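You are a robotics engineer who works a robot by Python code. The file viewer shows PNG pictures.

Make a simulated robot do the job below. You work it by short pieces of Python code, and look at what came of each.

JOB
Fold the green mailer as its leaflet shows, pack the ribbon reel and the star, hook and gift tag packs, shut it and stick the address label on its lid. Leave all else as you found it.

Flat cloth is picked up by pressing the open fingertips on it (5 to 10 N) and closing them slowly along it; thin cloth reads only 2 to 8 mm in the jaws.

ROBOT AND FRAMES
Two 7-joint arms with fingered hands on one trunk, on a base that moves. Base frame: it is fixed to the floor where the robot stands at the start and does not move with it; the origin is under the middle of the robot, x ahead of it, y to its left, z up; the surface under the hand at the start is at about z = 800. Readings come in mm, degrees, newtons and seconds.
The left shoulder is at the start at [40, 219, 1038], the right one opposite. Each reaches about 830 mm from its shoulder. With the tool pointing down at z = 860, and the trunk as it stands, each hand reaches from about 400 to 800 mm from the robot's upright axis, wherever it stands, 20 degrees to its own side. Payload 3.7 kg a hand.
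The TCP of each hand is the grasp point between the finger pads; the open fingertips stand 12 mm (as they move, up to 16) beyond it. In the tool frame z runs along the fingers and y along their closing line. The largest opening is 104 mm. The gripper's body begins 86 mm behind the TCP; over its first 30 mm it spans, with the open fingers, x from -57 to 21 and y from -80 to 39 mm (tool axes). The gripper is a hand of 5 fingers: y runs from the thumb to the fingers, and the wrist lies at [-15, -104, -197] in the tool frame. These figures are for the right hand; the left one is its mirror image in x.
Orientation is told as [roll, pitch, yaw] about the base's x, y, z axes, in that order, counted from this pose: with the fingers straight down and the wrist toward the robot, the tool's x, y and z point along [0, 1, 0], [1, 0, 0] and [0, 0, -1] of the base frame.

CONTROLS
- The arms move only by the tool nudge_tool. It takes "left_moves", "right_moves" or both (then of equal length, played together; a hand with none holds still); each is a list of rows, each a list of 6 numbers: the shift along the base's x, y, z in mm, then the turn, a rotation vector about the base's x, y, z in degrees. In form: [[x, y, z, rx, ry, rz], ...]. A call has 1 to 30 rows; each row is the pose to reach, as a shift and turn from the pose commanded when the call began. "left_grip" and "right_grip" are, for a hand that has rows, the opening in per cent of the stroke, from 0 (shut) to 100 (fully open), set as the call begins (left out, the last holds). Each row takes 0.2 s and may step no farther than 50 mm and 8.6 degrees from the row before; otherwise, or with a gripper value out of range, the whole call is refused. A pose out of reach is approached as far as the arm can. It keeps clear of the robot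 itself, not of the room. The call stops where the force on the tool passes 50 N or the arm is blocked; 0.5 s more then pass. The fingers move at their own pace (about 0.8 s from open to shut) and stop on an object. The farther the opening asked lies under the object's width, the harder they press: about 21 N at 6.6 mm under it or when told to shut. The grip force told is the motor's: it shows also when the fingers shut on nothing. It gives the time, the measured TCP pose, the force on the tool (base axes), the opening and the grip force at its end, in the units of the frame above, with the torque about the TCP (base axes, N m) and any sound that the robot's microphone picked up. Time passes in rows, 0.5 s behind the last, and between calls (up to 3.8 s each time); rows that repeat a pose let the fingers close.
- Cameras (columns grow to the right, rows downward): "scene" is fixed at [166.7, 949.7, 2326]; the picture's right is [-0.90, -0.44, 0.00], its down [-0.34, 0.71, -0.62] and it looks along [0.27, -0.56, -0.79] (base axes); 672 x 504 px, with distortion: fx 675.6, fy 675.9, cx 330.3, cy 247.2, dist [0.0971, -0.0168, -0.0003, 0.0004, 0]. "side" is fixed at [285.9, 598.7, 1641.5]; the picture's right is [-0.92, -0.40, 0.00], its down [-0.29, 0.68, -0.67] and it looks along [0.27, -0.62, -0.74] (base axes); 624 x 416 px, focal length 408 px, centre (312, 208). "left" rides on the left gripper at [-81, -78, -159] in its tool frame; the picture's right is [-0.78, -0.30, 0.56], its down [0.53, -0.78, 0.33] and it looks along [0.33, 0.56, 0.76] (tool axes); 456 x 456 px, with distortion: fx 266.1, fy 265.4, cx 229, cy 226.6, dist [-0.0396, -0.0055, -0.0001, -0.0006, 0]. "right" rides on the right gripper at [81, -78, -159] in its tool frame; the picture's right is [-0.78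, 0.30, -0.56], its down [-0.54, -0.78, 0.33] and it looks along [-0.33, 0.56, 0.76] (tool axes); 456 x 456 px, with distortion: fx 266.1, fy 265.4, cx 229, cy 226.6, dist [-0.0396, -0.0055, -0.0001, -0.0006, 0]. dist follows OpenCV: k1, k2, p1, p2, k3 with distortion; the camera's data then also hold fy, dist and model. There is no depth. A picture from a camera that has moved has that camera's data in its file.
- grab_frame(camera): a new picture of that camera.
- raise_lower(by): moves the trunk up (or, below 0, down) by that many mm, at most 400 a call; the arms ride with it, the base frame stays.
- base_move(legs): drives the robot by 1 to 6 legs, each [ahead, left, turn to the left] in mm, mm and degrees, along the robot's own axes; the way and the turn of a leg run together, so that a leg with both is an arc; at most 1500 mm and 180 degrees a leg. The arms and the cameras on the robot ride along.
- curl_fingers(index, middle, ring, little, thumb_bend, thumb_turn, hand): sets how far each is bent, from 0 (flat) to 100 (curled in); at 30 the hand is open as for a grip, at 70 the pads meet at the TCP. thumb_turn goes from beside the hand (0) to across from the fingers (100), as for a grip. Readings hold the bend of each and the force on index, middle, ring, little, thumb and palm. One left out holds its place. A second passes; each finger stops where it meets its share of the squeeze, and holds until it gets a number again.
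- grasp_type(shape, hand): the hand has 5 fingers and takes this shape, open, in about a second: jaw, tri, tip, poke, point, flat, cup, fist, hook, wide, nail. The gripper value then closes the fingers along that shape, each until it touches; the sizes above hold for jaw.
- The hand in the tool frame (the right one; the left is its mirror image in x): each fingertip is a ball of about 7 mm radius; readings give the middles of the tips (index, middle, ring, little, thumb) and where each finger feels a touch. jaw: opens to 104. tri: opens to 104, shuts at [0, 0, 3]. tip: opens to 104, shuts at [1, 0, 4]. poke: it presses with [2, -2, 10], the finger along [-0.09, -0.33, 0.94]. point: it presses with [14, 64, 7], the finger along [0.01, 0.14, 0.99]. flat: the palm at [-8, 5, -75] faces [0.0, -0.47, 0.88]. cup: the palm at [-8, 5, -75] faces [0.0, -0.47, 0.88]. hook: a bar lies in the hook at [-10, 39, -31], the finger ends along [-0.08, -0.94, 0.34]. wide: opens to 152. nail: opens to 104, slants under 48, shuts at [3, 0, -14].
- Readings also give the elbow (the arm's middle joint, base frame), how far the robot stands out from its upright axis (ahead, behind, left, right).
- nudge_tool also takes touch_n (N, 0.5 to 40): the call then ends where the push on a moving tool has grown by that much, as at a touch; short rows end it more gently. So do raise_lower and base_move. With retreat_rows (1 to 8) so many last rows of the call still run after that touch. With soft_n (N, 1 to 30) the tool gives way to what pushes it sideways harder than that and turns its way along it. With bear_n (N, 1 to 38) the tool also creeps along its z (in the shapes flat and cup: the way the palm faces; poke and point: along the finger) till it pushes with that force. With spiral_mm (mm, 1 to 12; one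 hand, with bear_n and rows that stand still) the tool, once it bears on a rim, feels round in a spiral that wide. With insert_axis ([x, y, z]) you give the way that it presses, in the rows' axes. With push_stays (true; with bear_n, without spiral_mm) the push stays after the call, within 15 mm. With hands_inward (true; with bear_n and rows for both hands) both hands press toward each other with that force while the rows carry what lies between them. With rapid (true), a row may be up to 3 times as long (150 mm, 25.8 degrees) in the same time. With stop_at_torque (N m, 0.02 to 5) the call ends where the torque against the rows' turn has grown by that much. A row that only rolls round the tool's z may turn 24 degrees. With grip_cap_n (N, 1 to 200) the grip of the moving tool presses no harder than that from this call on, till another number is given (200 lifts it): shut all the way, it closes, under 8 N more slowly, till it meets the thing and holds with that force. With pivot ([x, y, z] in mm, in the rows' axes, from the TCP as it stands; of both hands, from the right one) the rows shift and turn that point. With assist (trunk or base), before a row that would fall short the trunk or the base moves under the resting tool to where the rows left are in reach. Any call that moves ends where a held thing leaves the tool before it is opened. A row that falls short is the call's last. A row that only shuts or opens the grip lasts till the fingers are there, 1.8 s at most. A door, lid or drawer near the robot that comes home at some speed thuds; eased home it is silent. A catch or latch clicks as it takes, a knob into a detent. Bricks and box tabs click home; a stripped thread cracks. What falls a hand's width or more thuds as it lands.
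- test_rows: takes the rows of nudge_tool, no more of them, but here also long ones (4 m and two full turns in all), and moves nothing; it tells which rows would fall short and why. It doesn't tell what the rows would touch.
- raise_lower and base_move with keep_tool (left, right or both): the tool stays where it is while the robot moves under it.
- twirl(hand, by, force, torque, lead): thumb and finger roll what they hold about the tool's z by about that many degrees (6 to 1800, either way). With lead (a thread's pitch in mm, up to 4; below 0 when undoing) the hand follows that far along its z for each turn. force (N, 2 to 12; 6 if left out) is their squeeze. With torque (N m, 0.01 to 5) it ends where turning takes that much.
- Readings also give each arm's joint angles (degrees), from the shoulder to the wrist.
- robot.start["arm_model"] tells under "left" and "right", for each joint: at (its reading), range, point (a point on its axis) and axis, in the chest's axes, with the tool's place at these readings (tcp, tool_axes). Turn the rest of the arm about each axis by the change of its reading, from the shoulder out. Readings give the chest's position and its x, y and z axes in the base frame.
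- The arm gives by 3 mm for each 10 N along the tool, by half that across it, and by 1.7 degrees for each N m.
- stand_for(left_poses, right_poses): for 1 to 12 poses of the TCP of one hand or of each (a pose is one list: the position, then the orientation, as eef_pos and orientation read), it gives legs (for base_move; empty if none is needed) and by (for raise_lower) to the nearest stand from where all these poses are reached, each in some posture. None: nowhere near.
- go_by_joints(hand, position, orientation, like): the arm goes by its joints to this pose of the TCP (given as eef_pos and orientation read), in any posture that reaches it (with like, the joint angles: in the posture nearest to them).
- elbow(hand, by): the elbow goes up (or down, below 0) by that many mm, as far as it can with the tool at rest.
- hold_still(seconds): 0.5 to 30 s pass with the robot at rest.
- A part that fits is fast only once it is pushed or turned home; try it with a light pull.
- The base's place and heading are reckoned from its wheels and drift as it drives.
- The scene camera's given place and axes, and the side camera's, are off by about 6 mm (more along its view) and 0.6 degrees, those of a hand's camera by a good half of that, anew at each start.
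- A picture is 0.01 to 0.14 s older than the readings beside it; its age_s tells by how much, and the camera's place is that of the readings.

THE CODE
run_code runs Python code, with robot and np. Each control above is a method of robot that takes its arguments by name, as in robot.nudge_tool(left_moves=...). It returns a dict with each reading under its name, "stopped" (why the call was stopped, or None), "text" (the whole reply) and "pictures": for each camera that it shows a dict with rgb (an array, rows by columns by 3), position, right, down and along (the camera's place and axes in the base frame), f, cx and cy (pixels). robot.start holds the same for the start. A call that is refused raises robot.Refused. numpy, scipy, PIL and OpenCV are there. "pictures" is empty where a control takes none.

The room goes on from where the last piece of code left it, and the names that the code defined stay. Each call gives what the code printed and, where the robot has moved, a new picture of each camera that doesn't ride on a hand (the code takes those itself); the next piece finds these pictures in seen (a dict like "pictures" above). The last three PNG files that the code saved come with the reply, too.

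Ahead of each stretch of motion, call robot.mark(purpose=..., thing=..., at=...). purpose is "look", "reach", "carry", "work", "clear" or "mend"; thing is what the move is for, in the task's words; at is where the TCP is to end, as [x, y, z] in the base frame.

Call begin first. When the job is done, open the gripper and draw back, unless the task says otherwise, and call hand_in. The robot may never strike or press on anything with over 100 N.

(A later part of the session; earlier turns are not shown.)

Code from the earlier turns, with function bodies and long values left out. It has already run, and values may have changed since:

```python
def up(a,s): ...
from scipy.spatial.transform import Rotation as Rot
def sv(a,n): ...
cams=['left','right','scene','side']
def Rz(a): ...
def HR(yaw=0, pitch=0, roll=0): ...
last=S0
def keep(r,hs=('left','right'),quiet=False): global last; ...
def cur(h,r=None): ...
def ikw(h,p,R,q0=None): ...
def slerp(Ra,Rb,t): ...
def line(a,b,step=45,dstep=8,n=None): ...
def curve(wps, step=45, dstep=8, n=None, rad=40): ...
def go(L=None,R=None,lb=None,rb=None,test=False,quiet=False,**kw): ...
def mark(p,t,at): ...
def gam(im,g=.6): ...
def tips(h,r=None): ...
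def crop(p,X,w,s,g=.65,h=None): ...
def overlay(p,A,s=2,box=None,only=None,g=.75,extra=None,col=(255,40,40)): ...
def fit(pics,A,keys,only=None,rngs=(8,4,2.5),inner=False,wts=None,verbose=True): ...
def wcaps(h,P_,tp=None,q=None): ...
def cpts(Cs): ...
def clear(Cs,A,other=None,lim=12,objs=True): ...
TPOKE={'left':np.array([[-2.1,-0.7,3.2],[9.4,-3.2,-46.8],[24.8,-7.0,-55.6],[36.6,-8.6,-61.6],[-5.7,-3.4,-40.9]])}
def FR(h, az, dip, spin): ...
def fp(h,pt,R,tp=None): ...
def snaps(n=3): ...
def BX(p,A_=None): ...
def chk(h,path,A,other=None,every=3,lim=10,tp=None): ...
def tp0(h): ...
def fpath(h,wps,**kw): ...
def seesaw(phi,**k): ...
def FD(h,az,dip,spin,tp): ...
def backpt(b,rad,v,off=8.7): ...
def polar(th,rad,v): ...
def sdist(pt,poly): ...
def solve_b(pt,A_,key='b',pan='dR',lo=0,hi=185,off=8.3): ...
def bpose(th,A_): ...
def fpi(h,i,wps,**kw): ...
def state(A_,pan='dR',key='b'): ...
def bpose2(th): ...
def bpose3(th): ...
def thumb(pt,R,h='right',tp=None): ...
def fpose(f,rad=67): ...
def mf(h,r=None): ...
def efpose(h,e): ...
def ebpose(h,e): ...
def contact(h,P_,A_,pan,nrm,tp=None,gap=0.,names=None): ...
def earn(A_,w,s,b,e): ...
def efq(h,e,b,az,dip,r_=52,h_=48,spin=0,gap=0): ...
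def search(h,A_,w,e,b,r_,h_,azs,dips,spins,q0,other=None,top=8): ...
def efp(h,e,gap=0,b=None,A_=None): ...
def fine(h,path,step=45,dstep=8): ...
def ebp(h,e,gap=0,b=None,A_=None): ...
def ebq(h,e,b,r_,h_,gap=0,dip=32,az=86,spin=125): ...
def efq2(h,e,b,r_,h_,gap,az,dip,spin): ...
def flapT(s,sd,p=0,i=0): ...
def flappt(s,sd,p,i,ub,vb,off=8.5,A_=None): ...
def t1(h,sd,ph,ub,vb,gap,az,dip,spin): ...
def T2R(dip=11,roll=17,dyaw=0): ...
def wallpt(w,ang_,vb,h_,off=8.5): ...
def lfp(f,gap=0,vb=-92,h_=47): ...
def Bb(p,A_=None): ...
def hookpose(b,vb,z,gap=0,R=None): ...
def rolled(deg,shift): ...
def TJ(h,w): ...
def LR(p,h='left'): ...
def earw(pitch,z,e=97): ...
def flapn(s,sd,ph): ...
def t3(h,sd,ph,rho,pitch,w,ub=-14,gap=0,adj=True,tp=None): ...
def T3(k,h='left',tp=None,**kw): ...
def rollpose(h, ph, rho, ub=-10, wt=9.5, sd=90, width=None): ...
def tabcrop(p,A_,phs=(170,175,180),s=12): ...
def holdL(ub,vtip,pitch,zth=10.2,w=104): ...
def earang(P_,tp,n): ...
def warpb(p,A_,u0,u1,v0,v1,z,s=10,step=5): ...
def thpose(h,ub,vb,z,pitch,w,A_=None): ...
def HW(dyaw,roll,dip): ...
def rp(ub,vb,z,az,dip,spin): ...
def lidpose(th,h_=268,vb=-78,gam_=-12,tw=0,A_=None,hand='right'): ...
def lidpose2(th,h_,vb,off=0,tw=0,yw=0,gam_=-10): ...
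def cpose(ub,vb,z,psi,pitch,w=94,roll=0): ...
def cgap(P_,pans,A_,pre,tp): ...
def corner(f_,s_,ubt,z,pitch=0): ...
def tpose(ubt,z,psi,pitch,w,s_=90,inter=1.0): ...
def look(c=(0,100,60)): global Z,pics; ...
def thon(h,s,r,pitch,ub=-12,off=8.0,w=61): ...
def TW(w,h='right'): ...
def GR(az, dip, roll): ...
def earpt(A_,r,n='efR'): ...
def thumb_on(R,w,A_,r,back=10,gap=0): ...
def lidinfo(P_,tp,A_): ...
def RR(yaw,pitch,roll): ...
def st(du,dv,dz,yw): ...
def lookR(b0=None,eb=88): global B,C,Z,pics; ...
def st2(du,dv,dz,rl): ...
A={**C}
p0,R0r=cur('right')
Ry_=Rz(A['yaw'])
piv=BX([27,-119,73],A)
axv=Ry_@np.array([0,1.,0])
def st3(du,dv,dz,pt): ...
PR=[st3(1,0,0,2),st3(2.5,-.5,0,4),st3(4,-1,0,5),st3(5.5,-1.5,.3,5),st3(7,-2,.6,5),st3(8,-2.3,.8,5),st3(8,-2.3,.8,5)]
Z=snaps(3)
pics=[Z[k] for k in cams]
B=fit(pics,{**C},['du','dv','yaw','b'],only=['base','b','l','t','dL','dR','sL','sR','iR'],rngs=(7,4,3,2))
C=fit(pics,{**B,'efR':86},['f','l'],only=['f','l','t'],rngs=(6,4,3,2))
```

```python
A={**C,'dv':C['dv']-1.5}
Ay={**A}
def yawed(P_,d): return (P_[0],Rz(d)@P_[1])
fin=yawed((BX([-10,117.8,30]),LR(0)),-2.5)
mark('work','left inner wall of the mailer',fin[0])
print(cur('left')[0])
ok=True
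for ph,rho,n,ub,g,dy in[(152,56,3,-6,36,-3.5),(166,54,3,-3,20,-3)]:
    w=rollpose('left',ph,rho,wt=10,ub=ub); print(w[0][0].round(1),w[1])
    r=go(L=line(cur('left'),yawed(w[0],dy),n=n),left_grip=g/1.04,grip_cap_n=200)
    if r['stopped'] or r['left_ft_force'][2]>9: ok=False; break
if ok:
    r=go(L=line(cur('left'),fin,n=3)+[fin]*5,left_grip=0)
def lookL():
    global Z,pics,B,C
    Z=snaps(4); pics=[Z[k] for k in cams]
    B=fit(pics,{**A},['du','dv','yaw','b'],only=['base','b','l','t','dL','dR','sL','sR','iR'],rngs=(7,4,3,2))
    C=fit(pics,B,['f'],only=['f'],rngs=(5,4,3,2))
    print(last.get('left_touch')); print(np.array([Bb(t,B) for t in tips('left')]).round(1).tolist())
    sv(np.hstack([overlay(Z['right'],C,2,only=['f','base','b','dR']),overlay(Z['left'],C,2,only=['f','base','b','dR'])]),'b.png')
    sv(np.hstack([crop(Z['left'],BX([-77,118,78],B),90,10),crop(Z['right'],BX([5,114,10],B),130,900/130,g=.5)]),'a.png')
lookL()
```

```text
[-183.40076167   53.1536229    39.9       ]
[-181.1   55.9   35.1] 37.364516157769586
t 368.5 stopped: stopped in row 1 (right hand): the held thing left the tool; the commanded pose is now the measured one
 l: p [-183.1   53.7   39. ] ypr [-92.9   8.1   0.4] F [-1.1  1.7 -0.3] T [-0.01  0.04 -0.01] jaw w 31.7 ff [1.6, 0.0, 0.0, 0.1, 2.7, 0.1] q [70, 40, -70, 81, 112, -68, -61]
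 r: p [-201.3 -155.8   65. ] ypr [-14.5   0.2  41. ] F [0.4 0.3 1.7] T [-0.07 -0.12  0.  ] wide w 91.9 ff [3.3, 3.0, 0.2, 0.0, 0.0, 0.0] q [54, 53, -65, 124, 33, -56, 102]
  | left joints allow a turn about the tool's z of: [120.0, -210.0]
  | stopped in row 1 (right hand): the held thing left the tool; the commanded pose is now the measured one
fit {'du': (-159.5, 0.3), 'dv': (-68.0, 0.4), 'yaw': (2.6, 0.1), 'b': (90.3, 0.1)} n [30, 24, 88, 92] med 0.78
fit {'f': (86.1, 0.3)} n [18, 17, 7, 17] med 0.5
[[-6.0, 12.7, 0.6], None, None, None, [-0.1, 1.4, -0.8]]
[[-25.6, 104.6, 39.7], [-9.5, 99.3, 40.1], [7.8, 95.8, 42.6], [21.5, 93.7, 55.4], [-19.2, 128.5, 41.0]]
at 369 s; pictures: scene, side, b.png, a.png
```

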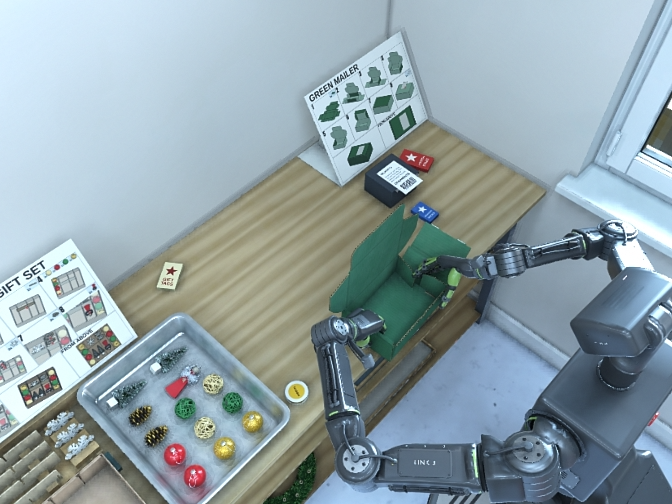

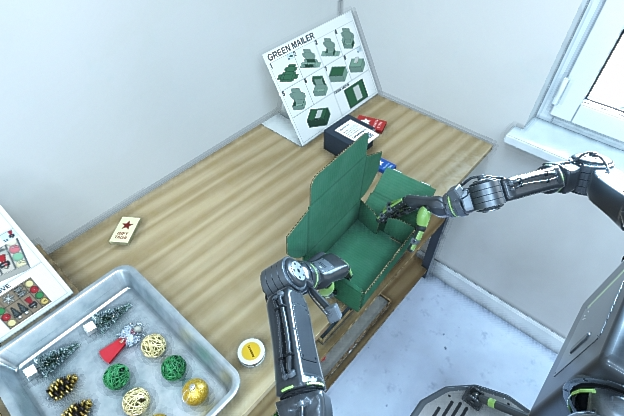

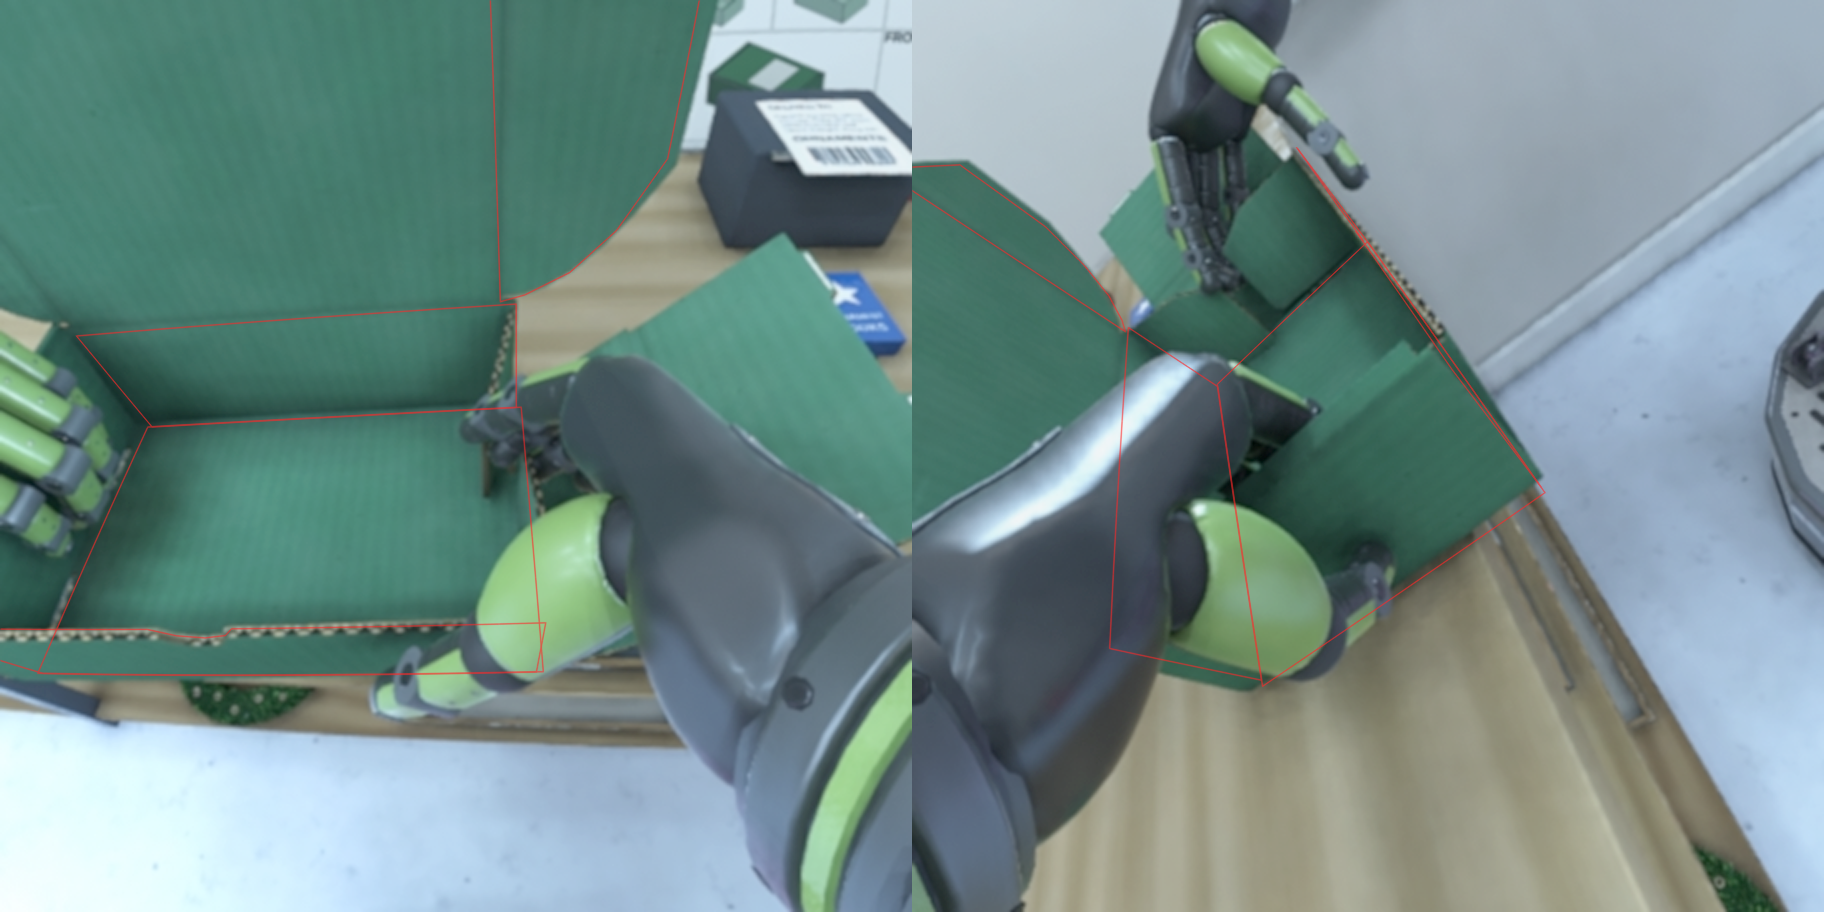

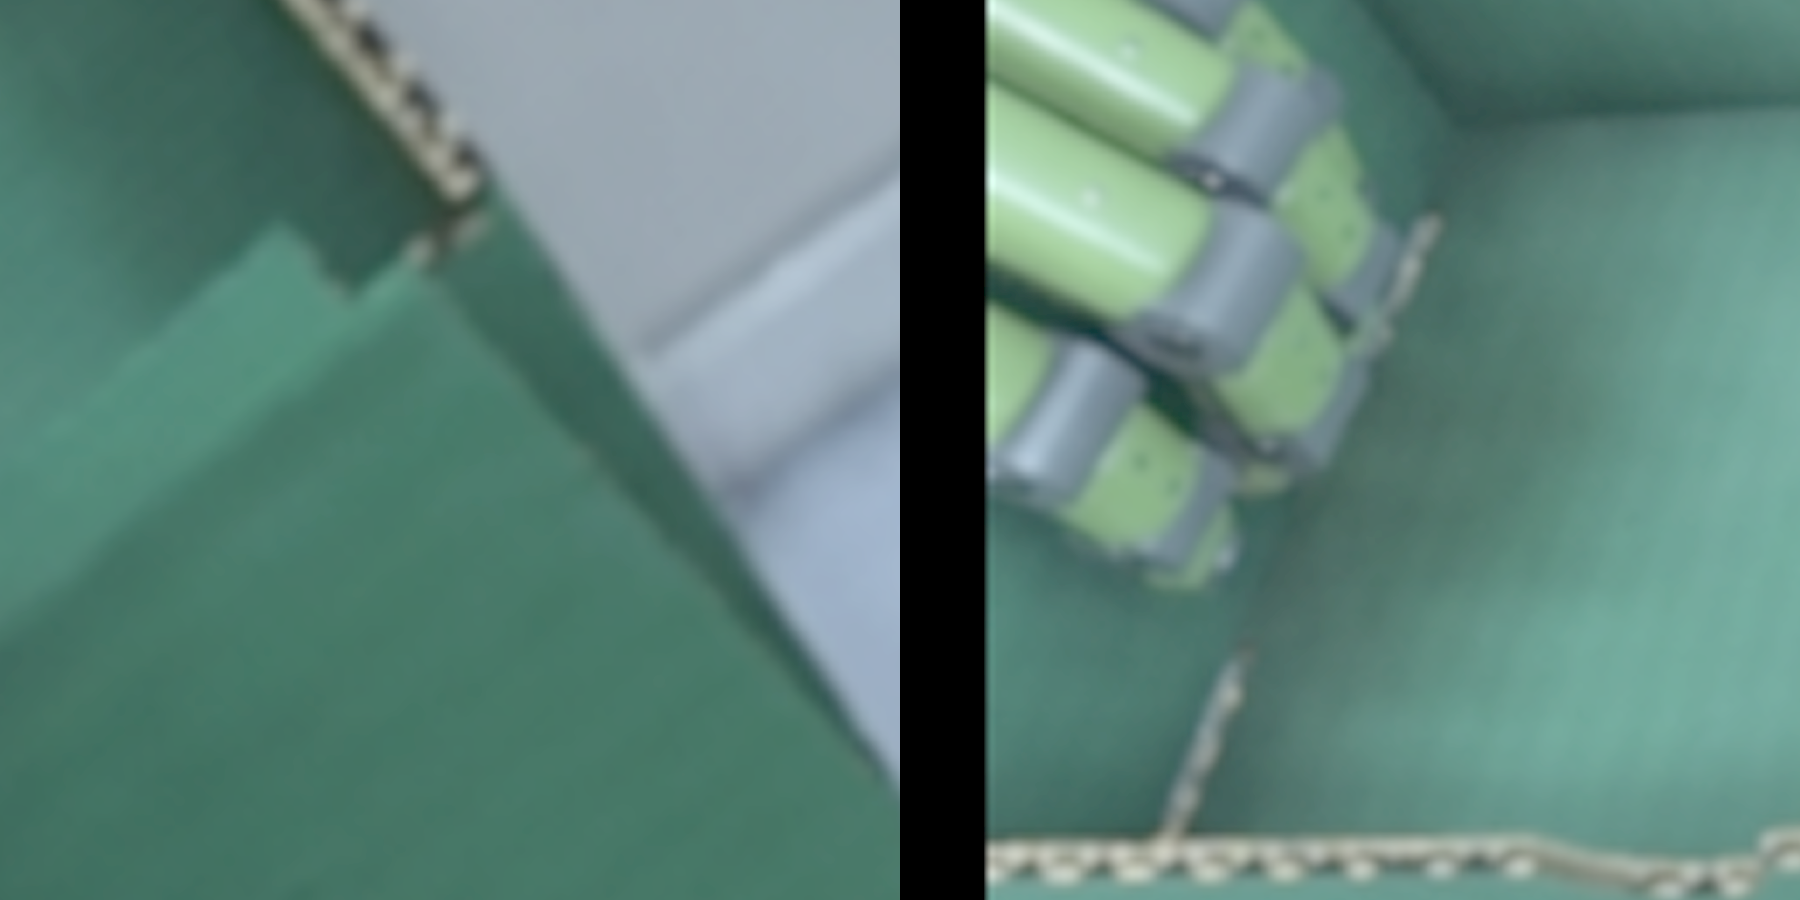

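```python
A={**C}
p0,R0_=cur('left')
fin=(p0+[0,3,-1.5],HR(-90,0))
mark('work','left double wall of the mailer',fin[0])
r=go(L=line((p0,R0_),fin,n=4)+[fin]*4,left_grip=0)
lookL()
```

```text
t 371.3 stopped: None
 l: p [-183.4   55.9   37.5] ypr [-89.7   0.1   0. ] F [-0.6  1.2 -0.2] T [ 0.03 -0.    0.  ] jaw w 12.4 ff [9.8, 4.0, 2.0, 0.1, 16.0, 0.0] q [73, 39, -74, 83, 105, -69, -52]
 r: p [-201.8 -156.1   64.7] ypr [-14.5  -0.   41. ] F [-0.3  0.1 -0.3] T [-0.01  0.03  0.  ] wide w 91.5 ff [0.0, 1.2, 0.8, 0.0, 0.1, 0.0] q [54, 53, -65, 124, 34, -56, 102]
  | left joints allow a turn about the tool's z of: [120.0, -210.0]
fit {'du': (-156.7, 0.3), 'dv': (-61.9, 0.4), 'yaw': (4.4, 0.1), 'b': (89.9, 0.1)} n [26, 32, 82, 79] med 0.55
fit {'f': (85.8, 0.3)} n [21, 19, 8, 17] med 0.37
[[-7.8, 8.5, 3.4], [9.3, 6.3, 2.6], [27.2, 5.0, 0.3], None, [-0.1, -2.2, 0.6]]
[[-24.9, 108.7, 34.5], [-8.3, 107.0, 36.2], [8.5, 106.3, 37.5], [24.3, 104.7, 49.6], [-16.8, 126.9, 36.9]]
at 371 s; pictures: scene, side, b.png, a.png
```

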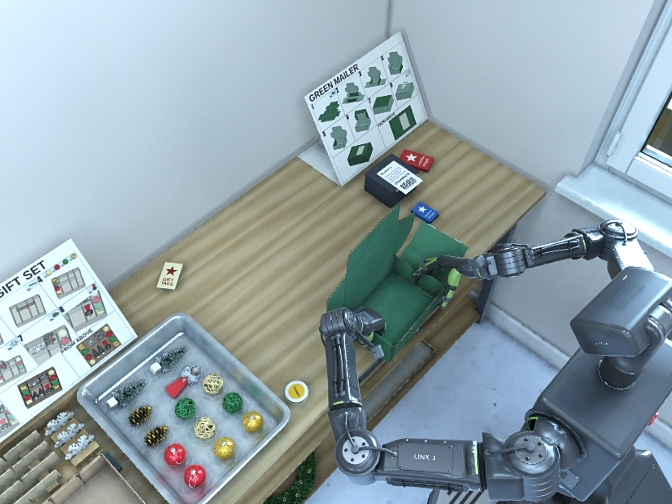

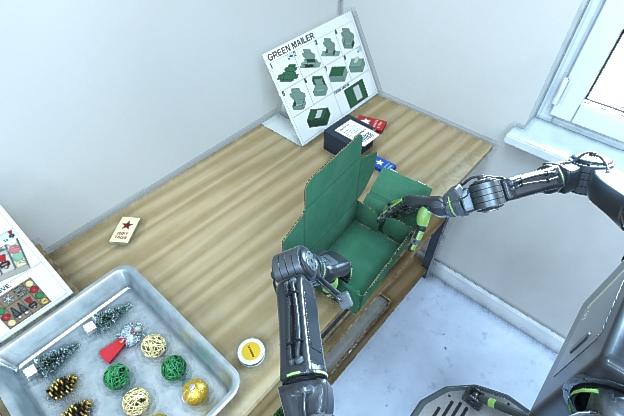

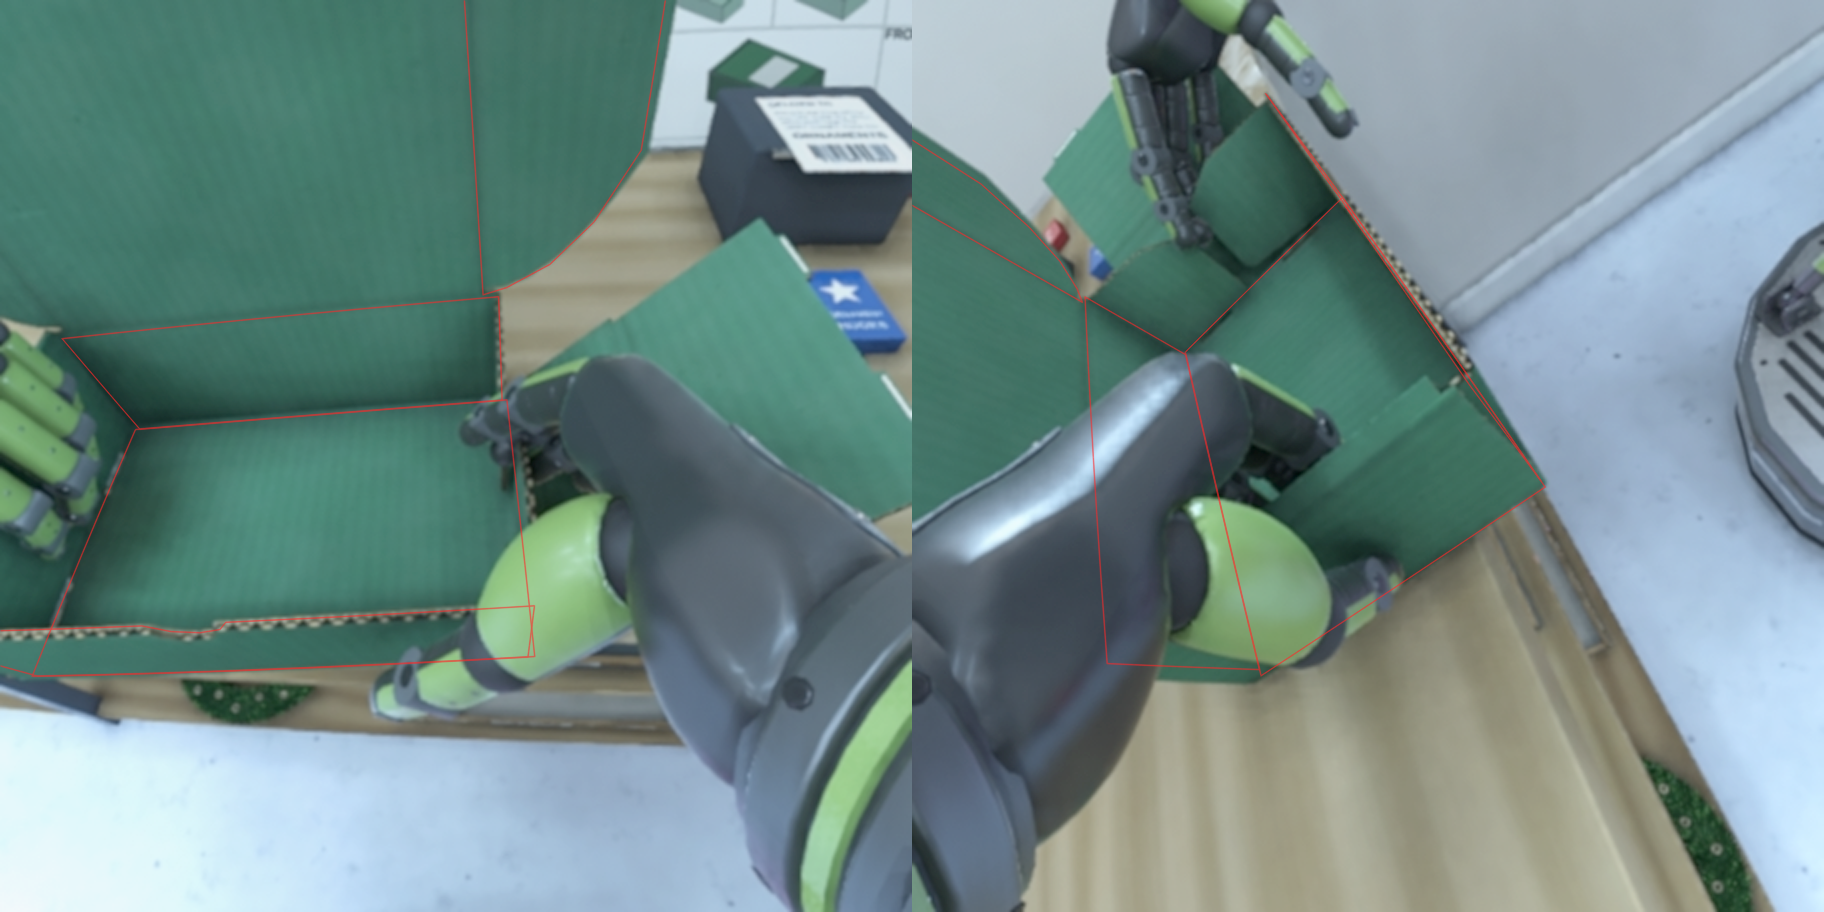

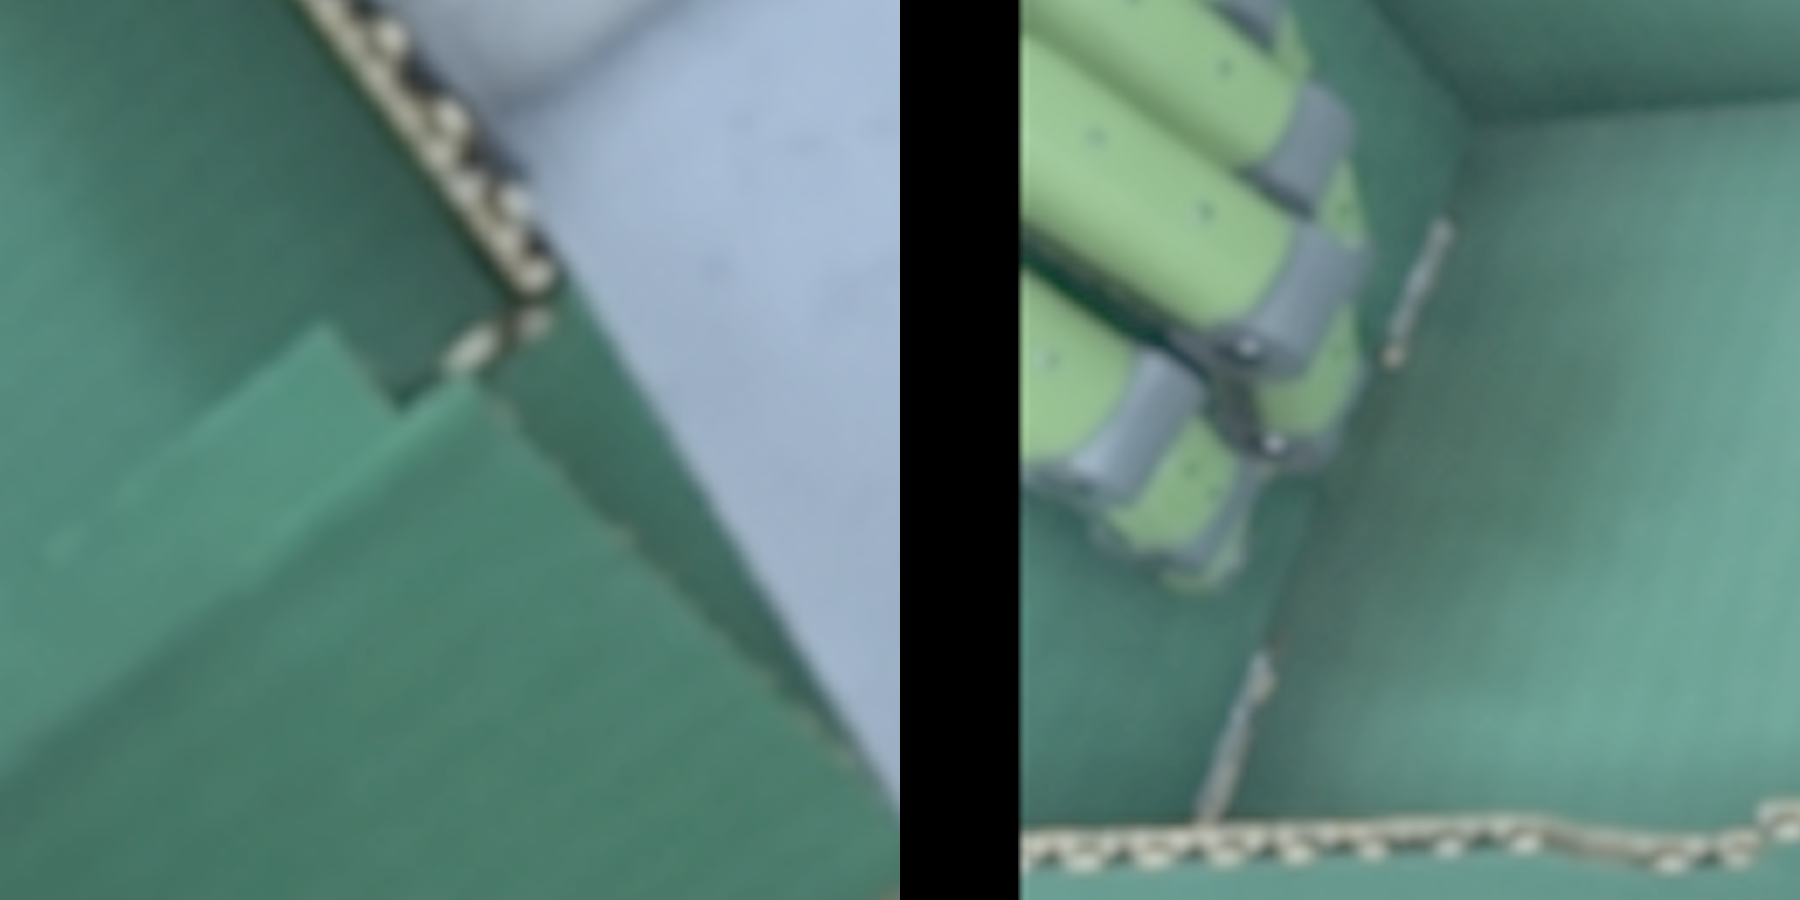

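```python
A={**C,'sL':91,'pL':80,'iL':100,'efR':86,'ebR':90}
A2={**A,'du':A['du']+40,'yaw':1.0,'dv':A['dv']}
def rpA(ub,vb,z,az,dip,spin,A_,h='right'):
    return fp(h,BX([ub,vb,z],A_),FR(h,az+A_['yaw'],dip,spin),TPOKE[h][0])
pl,Rl=cur('left'); Lend=(pl+[42,0,0],Rl)
for az,dip,spin in[(25,45,0),(30,50,20),(35,55,30),(20,55,0),(45,55,0)]:
    for nm,pt in(('push',(-86,98,66)),('top',(-55,116,86))):
        P_=rpA(*pt,az,dip,spin,A2); q,e,m,_=ikw('right',*P_)
        ql=ikw('left',*Lend)[0]
        print(az,dip,spin,nm,'e%.0f m%.0f'%(e,m),q.round(),clear(wcaps('right',P_,TPOKE['right'],q),A2,wcaps('left',Lend,None,ql),lim=20))
```

```text
25 45 0 push e0 m37 [ 28.  19. -66. 107. -63. -38.  91.] {'i3-f': -4.8, 'i2-f': 1.5, 'r2-f': 8.5, 'i3-iL': 9.4, 'm2-f': 10.6, 'l2-f': 10.8, 'r1-f': 11.7}
25 45 0 top e0 m38 [ 34.  15. -66. 102. -57. -38.  89.] {'t2-f': -8.4, 't3-f': -6.6, 'r1-OTHER': -3.5, 'r2-OTHER': -3.0, 'm1-OTHER': -2.9, 'm2-OTHER': -2.4, 'i3-pL': -0.8}
30 50 20 push e0 m35 [ 26.  13. -66. 109. -55. -53.  90.] {'i3-f': -4.8, 'i2-f': -0.5, 'r1-f': 7.1, 'r2-f': 7.2, 'i3-iL': 9.4, 'm2-f': 9.8, 'l1-f': 10.5}
30 50 20 top e0 m33 [ 33.  10. -66. 104. -50. -54.  89.] {'m1-OTHER': -7.3, 'm2-OTHER': -6.8, 't2-f': -3.8, 't3-f': -2.0, 'i3-pL': -0.8, 'r1-OTHER': -0.6, 'i3-iL': -0.1}
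35 55 30 push e0 m33 [ 27.  11. -65. 111. -46. -60.  86.] {'i3-f': -4.8, 'i2-f': -2.0, 'r1-f': 5.6, 'r2-f': 6.1, 'm2-f': 8.6, 'i3-iL': 9.4, 'l1-f': 9.5}
35 55 30 top e0 m31 [ 34.   8. -65. 105. -41. -61.  86.] {'m1-OTHER': -11.1, 'm2-OTHER': -10.6, 'r1-OTHER': -1.1, 'i3-pL': -0.8, 'r2-OTHER': -0.6, 't2-f': -0.1, 'i3-iL': -0.1}
20 55 0 push e0 m32 [ 33.  17. -70. 112. -42. -52.  76.] {'i3-f': -4.8, 'i2-f': -0.4, 'i3-iL': 9.4, 'm2-f': 11.0, 'r2-f': 11.0, 'i3-pL': 11.5, 'i3-efL': 11.9}
20 55 0 top e0 m37 [ 40.  14. -70. 106. -37. -53.  76.] {'m1-OTHER': -7.2, 'm2-OTHER': -6.7, 'r1-OTHER': -6.1, 'r2-OTHER': -5.6, 't2-f': -2.5, 'i3-pL': -0.8, 't3-f': -0.7}
45 55 0 push e0 m37 [ 40.  28. -67. 107. -24. -17.  74.] {'i3-f': -4.8, 'r2-f': -2.4, 'r3-f': -1.4, 'i2-f': -1.3, 'l2-f': 1.8, 'm2-f': 2.3, 'l3-f': 2.8}
45 55 0 top e0 m43 [ 46.  24. -68. 101. -19. -17.  72.] {'r1-OTHER': -19.2, 'r2-OTHER': -18.7, 'm1-OTHER': -13.6, 'm2-OTHER': -13.1, 'l1-OTHER': -3.9, 'l2-OTHER': -3.4, 'm3-OTHER': -2.2}
at 371 s; pictures: none, as the robot has not moved
```

```python
ql=ikw('left',*Lend)[0]; LC=wcaps('left',Lend,None,ql); out=[]
for az in (-20,0,15,30,50,70):
  for dip in (35,45,55,65):
    for spin in (-60,-30,0,30,60,90):
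        P_=rpA(-62,115.5,87,az,dip,spin,A2); q,e,m,_=ikw('right',*P_)
        if e>1 or m<12: continue
        c=clear([k for k in wcaps('right',P_,TPOKE['right'],q) if k[0]!='i3'],{**A2,'f':90},LC,lim=25)
        P2=rpA(-86,100,68,az,dip,spin,A2)
        c2=clear([k for k in wcaps('right',P2,TPOKE['right']) if k[0]!='i3'],{**A2,'f':90},LC,lim=25)
        out.append((min(min(c.values()),min(c2.values())+2),az,dip,spin,round(m),q.round().tolist(),list(c.items())[:2],list(c2.items())[:2]))
out.sort(key=lambda x:-x[0])
for o in out[:14]: print(o)
print(last['right_joint angles'])
```

```text
(7.4, -20, 45, -30, 25, [35.0, 2.0, -72.0, 100.0, -54.0, -69.0, 55.0], [('t2-f', 7.4), ('t2-sL', 7.8)], [('i2-f', 6.9), ('i2-pL', 9.5)])
(7.1, -20, 45, -60, 35, [54.0, 15.0, -79.0, 109.0, -16.0, -60.0, 37.0], [('r1-OTHER', 7.1), ('m1-OTHER', 7.4)], [('i2-f', 7.4), ('i2-pL', 9.5)])
(6.3, 15, 45, 30, 17, [26.0, -6.0, -66.0, 92.0, -71.0, -74.0, 98.0], [('t2-sL', 6.3), ('t2-f', 7.3)], [('i2-f', 7.4), ('i2-pL', 14.9)])
(6.1, 0, 45, 0, 24, [30.0, 1.0, -70.0, 97.0, -67.0, -67.0, 81.0], [('t2-sL', 6.1), ('t2-f', 6.6)], [('i2-f', 8.0), ('i2-pL', 12.6)])
(5.9, -20, 35, -60, 36, [49.0, 14.0, -79.0, 108.0, -29.0, -57.0, 34.0], [('t2-f', 5.9), ('t3-f', 7.7)], [('i2-f', 9.3), ('i2-sL', 11.1)])
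(5.8, -20, 35, -30, 25, [33.0, 2.0, -73.0, 96.0, -67.0, -65.0, 60.0], [('t2-f', 5.8), ('t2-sL', 6.1)], [('i2-f', 8.9), ('i2-pL', 11.2)])
(5.5, 15, 45, 0, 34, [33.0, 11.0, -70.0, 103.0, -59.0, -53.0, 85.0], [('t2-f', 5.5), ('m1-OTHER', 7.1)], [('i2-f', 7.9), ('i2-pL', 13.7)])
(5.4, 30, 35, 60, 12, [23.0, -11.0, -63.0, 88.0, -74.0, -79.0, 121.0], [('r1-f', 5.4), ('r2-f', 5.9)], [('i2-f', 7.4), ('m1-f', 16.8)])
(4.8, 0, 55, 0, 23, [32.0, -0.0, -68.0, 101.0, -52.0, -72.0, 71.0], [('m1-OTHER', 4.8), ('m2-OTHER', 5.3)], [('i2-f', 5.7), ('i2-pL', 10.6)])
(4.7, 0, 45, -30, 37, [42.0, 16.0, -75.0, 107.0, -42.0, -50.0, 62.0], [('t2-f', 4.7), ('t3-f', 6.5)], [('i2-f', 8.5), ('i2-pL', 11.9)])
(4.5, 15, 55, 30, 16, [29.0, -7.0, -65.0, 96.0, -59.0, -79.0, 86.0], [('m1-OTHER', 4.5), ('m2-OTHER', 5.0)], [('i2-f', 5.2), ('i2-pL', 12.8)])
(4.4, 0, 35, 0, 24, [29.0, 1.0, -72.0, 90.0, -81.0, -67.0, 92.0], [('t2-sL', 4.4), ('t2-f', 5.0)], [('i2-f', 10.2), ('i2-pL', 14.6)])
(4.3, 15, 35, 30, 18, [26.0, -5.0, -68.0, 86.0, -83.0, -74.0, 112.0], [('t2-sL', 4.3), ('t2-f', 5.7)], [('i2-f', 9.4), ('i2-pL', 17.0)])
(4.0, 30, 35, 30, 28, [26.0, 5.0, -67.0, 95.0, -78.0, -58.0, 116.0], [('r2-f', 4.0), ('l2-f', 5.4)], [('i2-f', 7.8), ('r1-f', 13.8)])
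[53.5, 53.3, -65.2, 123.7, 33.5, -56.2, 102.2]
at 371 s; pictures: none, as the robot has not moved
```

```python
pr,Rr=cur('right'); back=(pr-Rr[:,2]*48+[0,6,12],Rr)
pre=rpA(-118,100,74,8,46,0,A2)
mid=(np.array([-262,-120,150.]),slerp(Rr,pre[1],.45))
PR=curve([back,mid,pre],step=40,dstep=7.5,rad=50); print(len(PR))
PL=line((pl,Rl),Lend,n=6)
chk('right',line((pr,Rr),back,n=3),A,[cur('left')],every=1,lim=6)
chk('right',PR,A,[cur('left')],every=2,lim=20,tp=TJ('right',30))
mark('clear','back ear of the mailer',back[0])
r=go(R=line((pr,Rr),back,n=3))
mark('reach','front wall of the mailer',pre[0])
r=go(R=PR,L=PL,right_grip=0,grip_cap_n=200)
keep(robot.grasp_type(shape='poke',hand='right'),quiet=True); print(last['right_fingertips'])
A=dict(A2); 
Z=snaps(3); pics=[Z[k] for k in cams]
B=fit(pics,{**A},['du','dv','yaw','b'],only=['base','b','l','t','dL','dR','sL','sR','iR'],rngs=(14,9,5,3,2))
C=fit(pics,B,['f'],only=['f'],rngs=(5,4,3,2))
sv(np.hstack([overlay(Z['right'],C,2,only=['f','base','b','dR','sL']),overlay(Z['left'],C,2,only=['f','base','b','dR','sL'])]),'b.png')
```

```text
10
r 0 [-204. -164.   81.] e0 m19 [46, 52, -53, 125, 37, -61, 95] {'m3-efR': -3.5, 'r3-efR': 4.1}
r 1 [-207. -172.   97.] e0 m18 [45, 52, -48, 126, 40, -63, 92] {}
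r 2 [-210. -181.  113.] e0 m17 [46, 54, -47, 127, 44, -64, 91] {}
r 0 [-221. -167.  121.] e0 m11 [50, 54, -53, 133, 34, -66, 97] {}
r 2 [-244. -140.  137.] e0 m3 [42, 44, -50, 141, 14, -79, 92] {}
r 4 [-256. -103.  138.] e0 m2 [25, 25, -45, 142, -11, -81, 68] {}
r 6 [-251.  -50.  116.] e0 m11 [14, 13, -50, 133, -36, -66, 59] {'t3-f': 19.9}
r 8 [-243.    5.   89.] e0 m26 [15, 9, -61, 118, -59, -57, 69] {'t3-f': -2.6, 'i3-OTHER': 6.1, 'm3-OTHER': 12.7, 'i2-OTHER': 13.2, 'm2-OTHER': 13.7, 't2-f': 20.0}
r 9 [-238.   33.   76.] e0 m30 [17, 7, -66, 110, -70, -56, 76] {'t3-f': -6.6, 'm2-OTHER': -2.1, 'm3-OTHER': -1.1, 't3-iL': 3.6, 'r3-OTHER': 4.4, 'r2-OTHER': 5.4, 'i3-pL': 5.5}
t 372.3 stopped: None
 l: p [-183.9   55.9   37.8] ypr [-90.   -0.    0.1] F [ 0.4 -0.2 -0.6] T [ 0.04  0.01 -0.03] jaw w 12.2 ff [9.4, 4.1, 1.9, 0.0, 15.3, 0.0] q [73, 39, -74, 83, 105, -69, -52]
 r: p [-210.7 -179.8  112.3] ypr [-14.5  -0.   41. ] F [-1.1 -0.1 -0.1] T [-0.04 -0.03  0.  ] wide w 92.2 ff [0.0, 0.0, 0.0, 0.1, 0.1, 0.0] q [58, 59, -61, 128, 44, -58, 99]
  | right joints allow a turn about the tool's z of: [100.0, -40.0]
t 374.9 stopped: None
 l: p [-141.5   55.9   38.8] ypr [-90.    0.1  -0. ] F [0.2 0.1 0.5] T [ 0.03  0.05 -0.05] jaw w 10.9 ff [8.8, 4.4, 1.7, 0.1, 15.1, 0.0] q [75, 32, -73, 70, 106, -73, -59]
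 r: p [-237.6   33.5   75.6] ypr [ 9.2 63.4  5.3] F [0.4 0.3 0.1] T [ 0.01 -0.01  0.01] wide w 25.1 ff [0.1, 0.0, 0.1, 0.0, 0.0, 0.0] q [51, 12, -99, 110, -52, -88, 94]
  | left joints allow a turn about the tool's z of: [60.0, -230.0]
  | right joints allow a turn about the tool's z of: [70.0, -140.0]
[[2.1, 2.3, 3.7], [-8.6, -2.9, -41.7], [-24.9, -7.3, -50.1], [-38.9, -8.7, -54.1], [10.7, 2.0, -38.8]]
fit {'du': (-112.9, 0.3), 'dv': (-59.8, 0.4), 'yaw': (4.6, 0.1), 'b': (89.8, 0.1)} n [23, 33, 89, 88] med 0.5
fit {'f': (84.3, 0.3)} n [26, 0, 22, 25] med 0.25
at 377 s; pictures: scene, side, b.png
```

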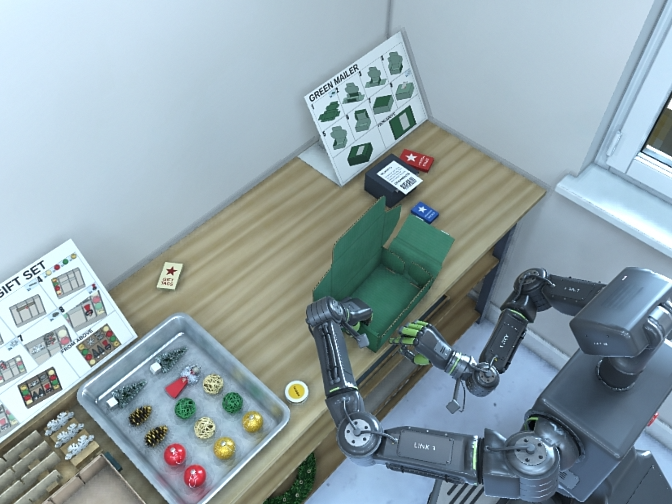

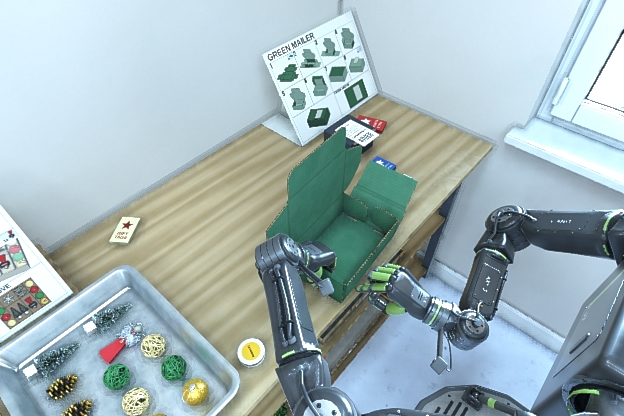

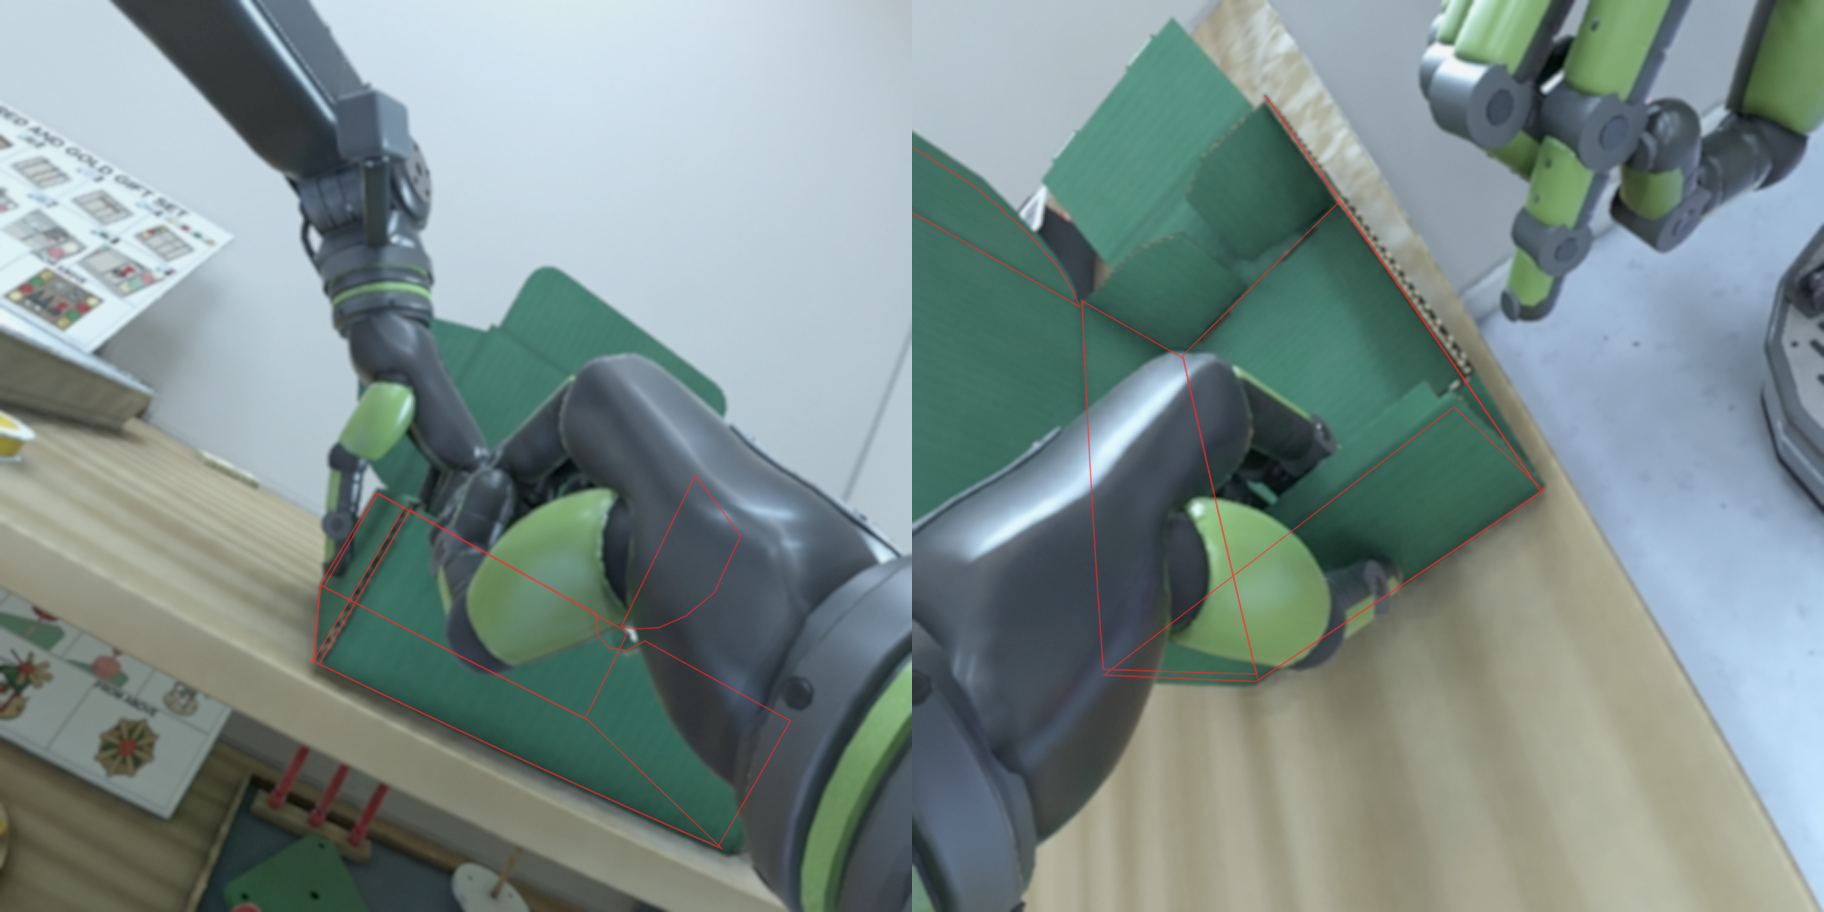

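```python
A={**C,'f':85}
tpk=np.array(last['right_fingertips'])[0]
def rk(ub,vb,z,az=8,dip=46,spin=0): return fp('right',BX([ub,vb,z]),FR('right',A['yaw']+az,dip,spin),tpk)
print(Bb(tips('right')[0],A))
PR=[rk(-110,104,71,5),rk(-101,108,68,6),rk(-96,108,67,7),rk(-92,108,67),rk(-88,108,67),rk(-85,108,67),rk(-82,108,67)]
mark('work','front wall of the mailer',PR[-2][0])
r=go(R=PR,touch_n=11)
def lookT(b=None):
    global Z,pics,B,C
    Z=snaps(4); pics=[Z[k] for k in cams]
    B=fit(pics,{**A},['du','dv','yaw','b'],only=['base','b','l','t','dL','dR','sR','iR'],rngs=(7,4,3,2))
    C=fit(pics,{**B,'f':b or A['f']},['f'],only=['f'],rngs=(5,4,3,2))
    print(last.get('left_touch'),last.get('right_touch')); print(np.array([Bb(t,B) for t in tips('left')]).round(1).tolist(),Bb(tips('right')[0],B))
    sv(np.hstack([crop(Z['left'],BX([-77,118,70],B),100,9),crop(Z['right'],BX([-77,114,50],B),130,900/130,g=.55)]),'a.png')
lookT(89)
```

```text
[-112.819436    105.85622035   76.18653961]
t 378.8 stopped: None
 l: p [-140.7   56.3   38.2] ypr [-89.7   0.1   0. ] F [ 4.2  0.5 -0.2] T [ 0.07 -0.01  0.02] jaw w 11.5 ff [9.3, 4.8, 1.4, 0.0, 15.5, 0.0] q [75, 32, -73, 69, 106, -72, -59]
 r: p [-208.7   37.4   68.1] ypr [12.5 63.4  5.3] F [-4.9 -0.   1.1] T [ 0.02 -0.    0.02] poke w 0.0 ff [4.2, 0.1, 0.0, 0.0, 0.1, 0.0] q [54, 14, -99, 106, -50, -81, 100]
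  | right joints allow a turn about the tool's z of: [80.0, -140.0]
fit {'du': (-116.2, 0.3), 'dv': (-60.3, 0.5), 'yaw': (2.9, 0.1), 'b': (88.2, 0.1)} n [16, 29, 85, 78] med 0.52
fit {'f': (83.3, 0.3)} n [27, 0, 20, 20] med 0.68
[[-7.6, 6.1, 2.7], [10.0, 5.2, 1.1], [26.8, 5.0, -0.1], None, [1.0, -3.6, 3.1]] [[-2.6, 1.2, 8.5], None, None, None, None]
[[-26.1, 107.2, 34.8], [-8.4, 107.6, 37.8], [9.2, 106.7, 38.5], [23.7, 104.0, 50.3], [-16.8, 126.4, 36.7]] [-87.65821505 104.90194495  65.34821358]
at 379 s; pictures: scene, side, a.png
```

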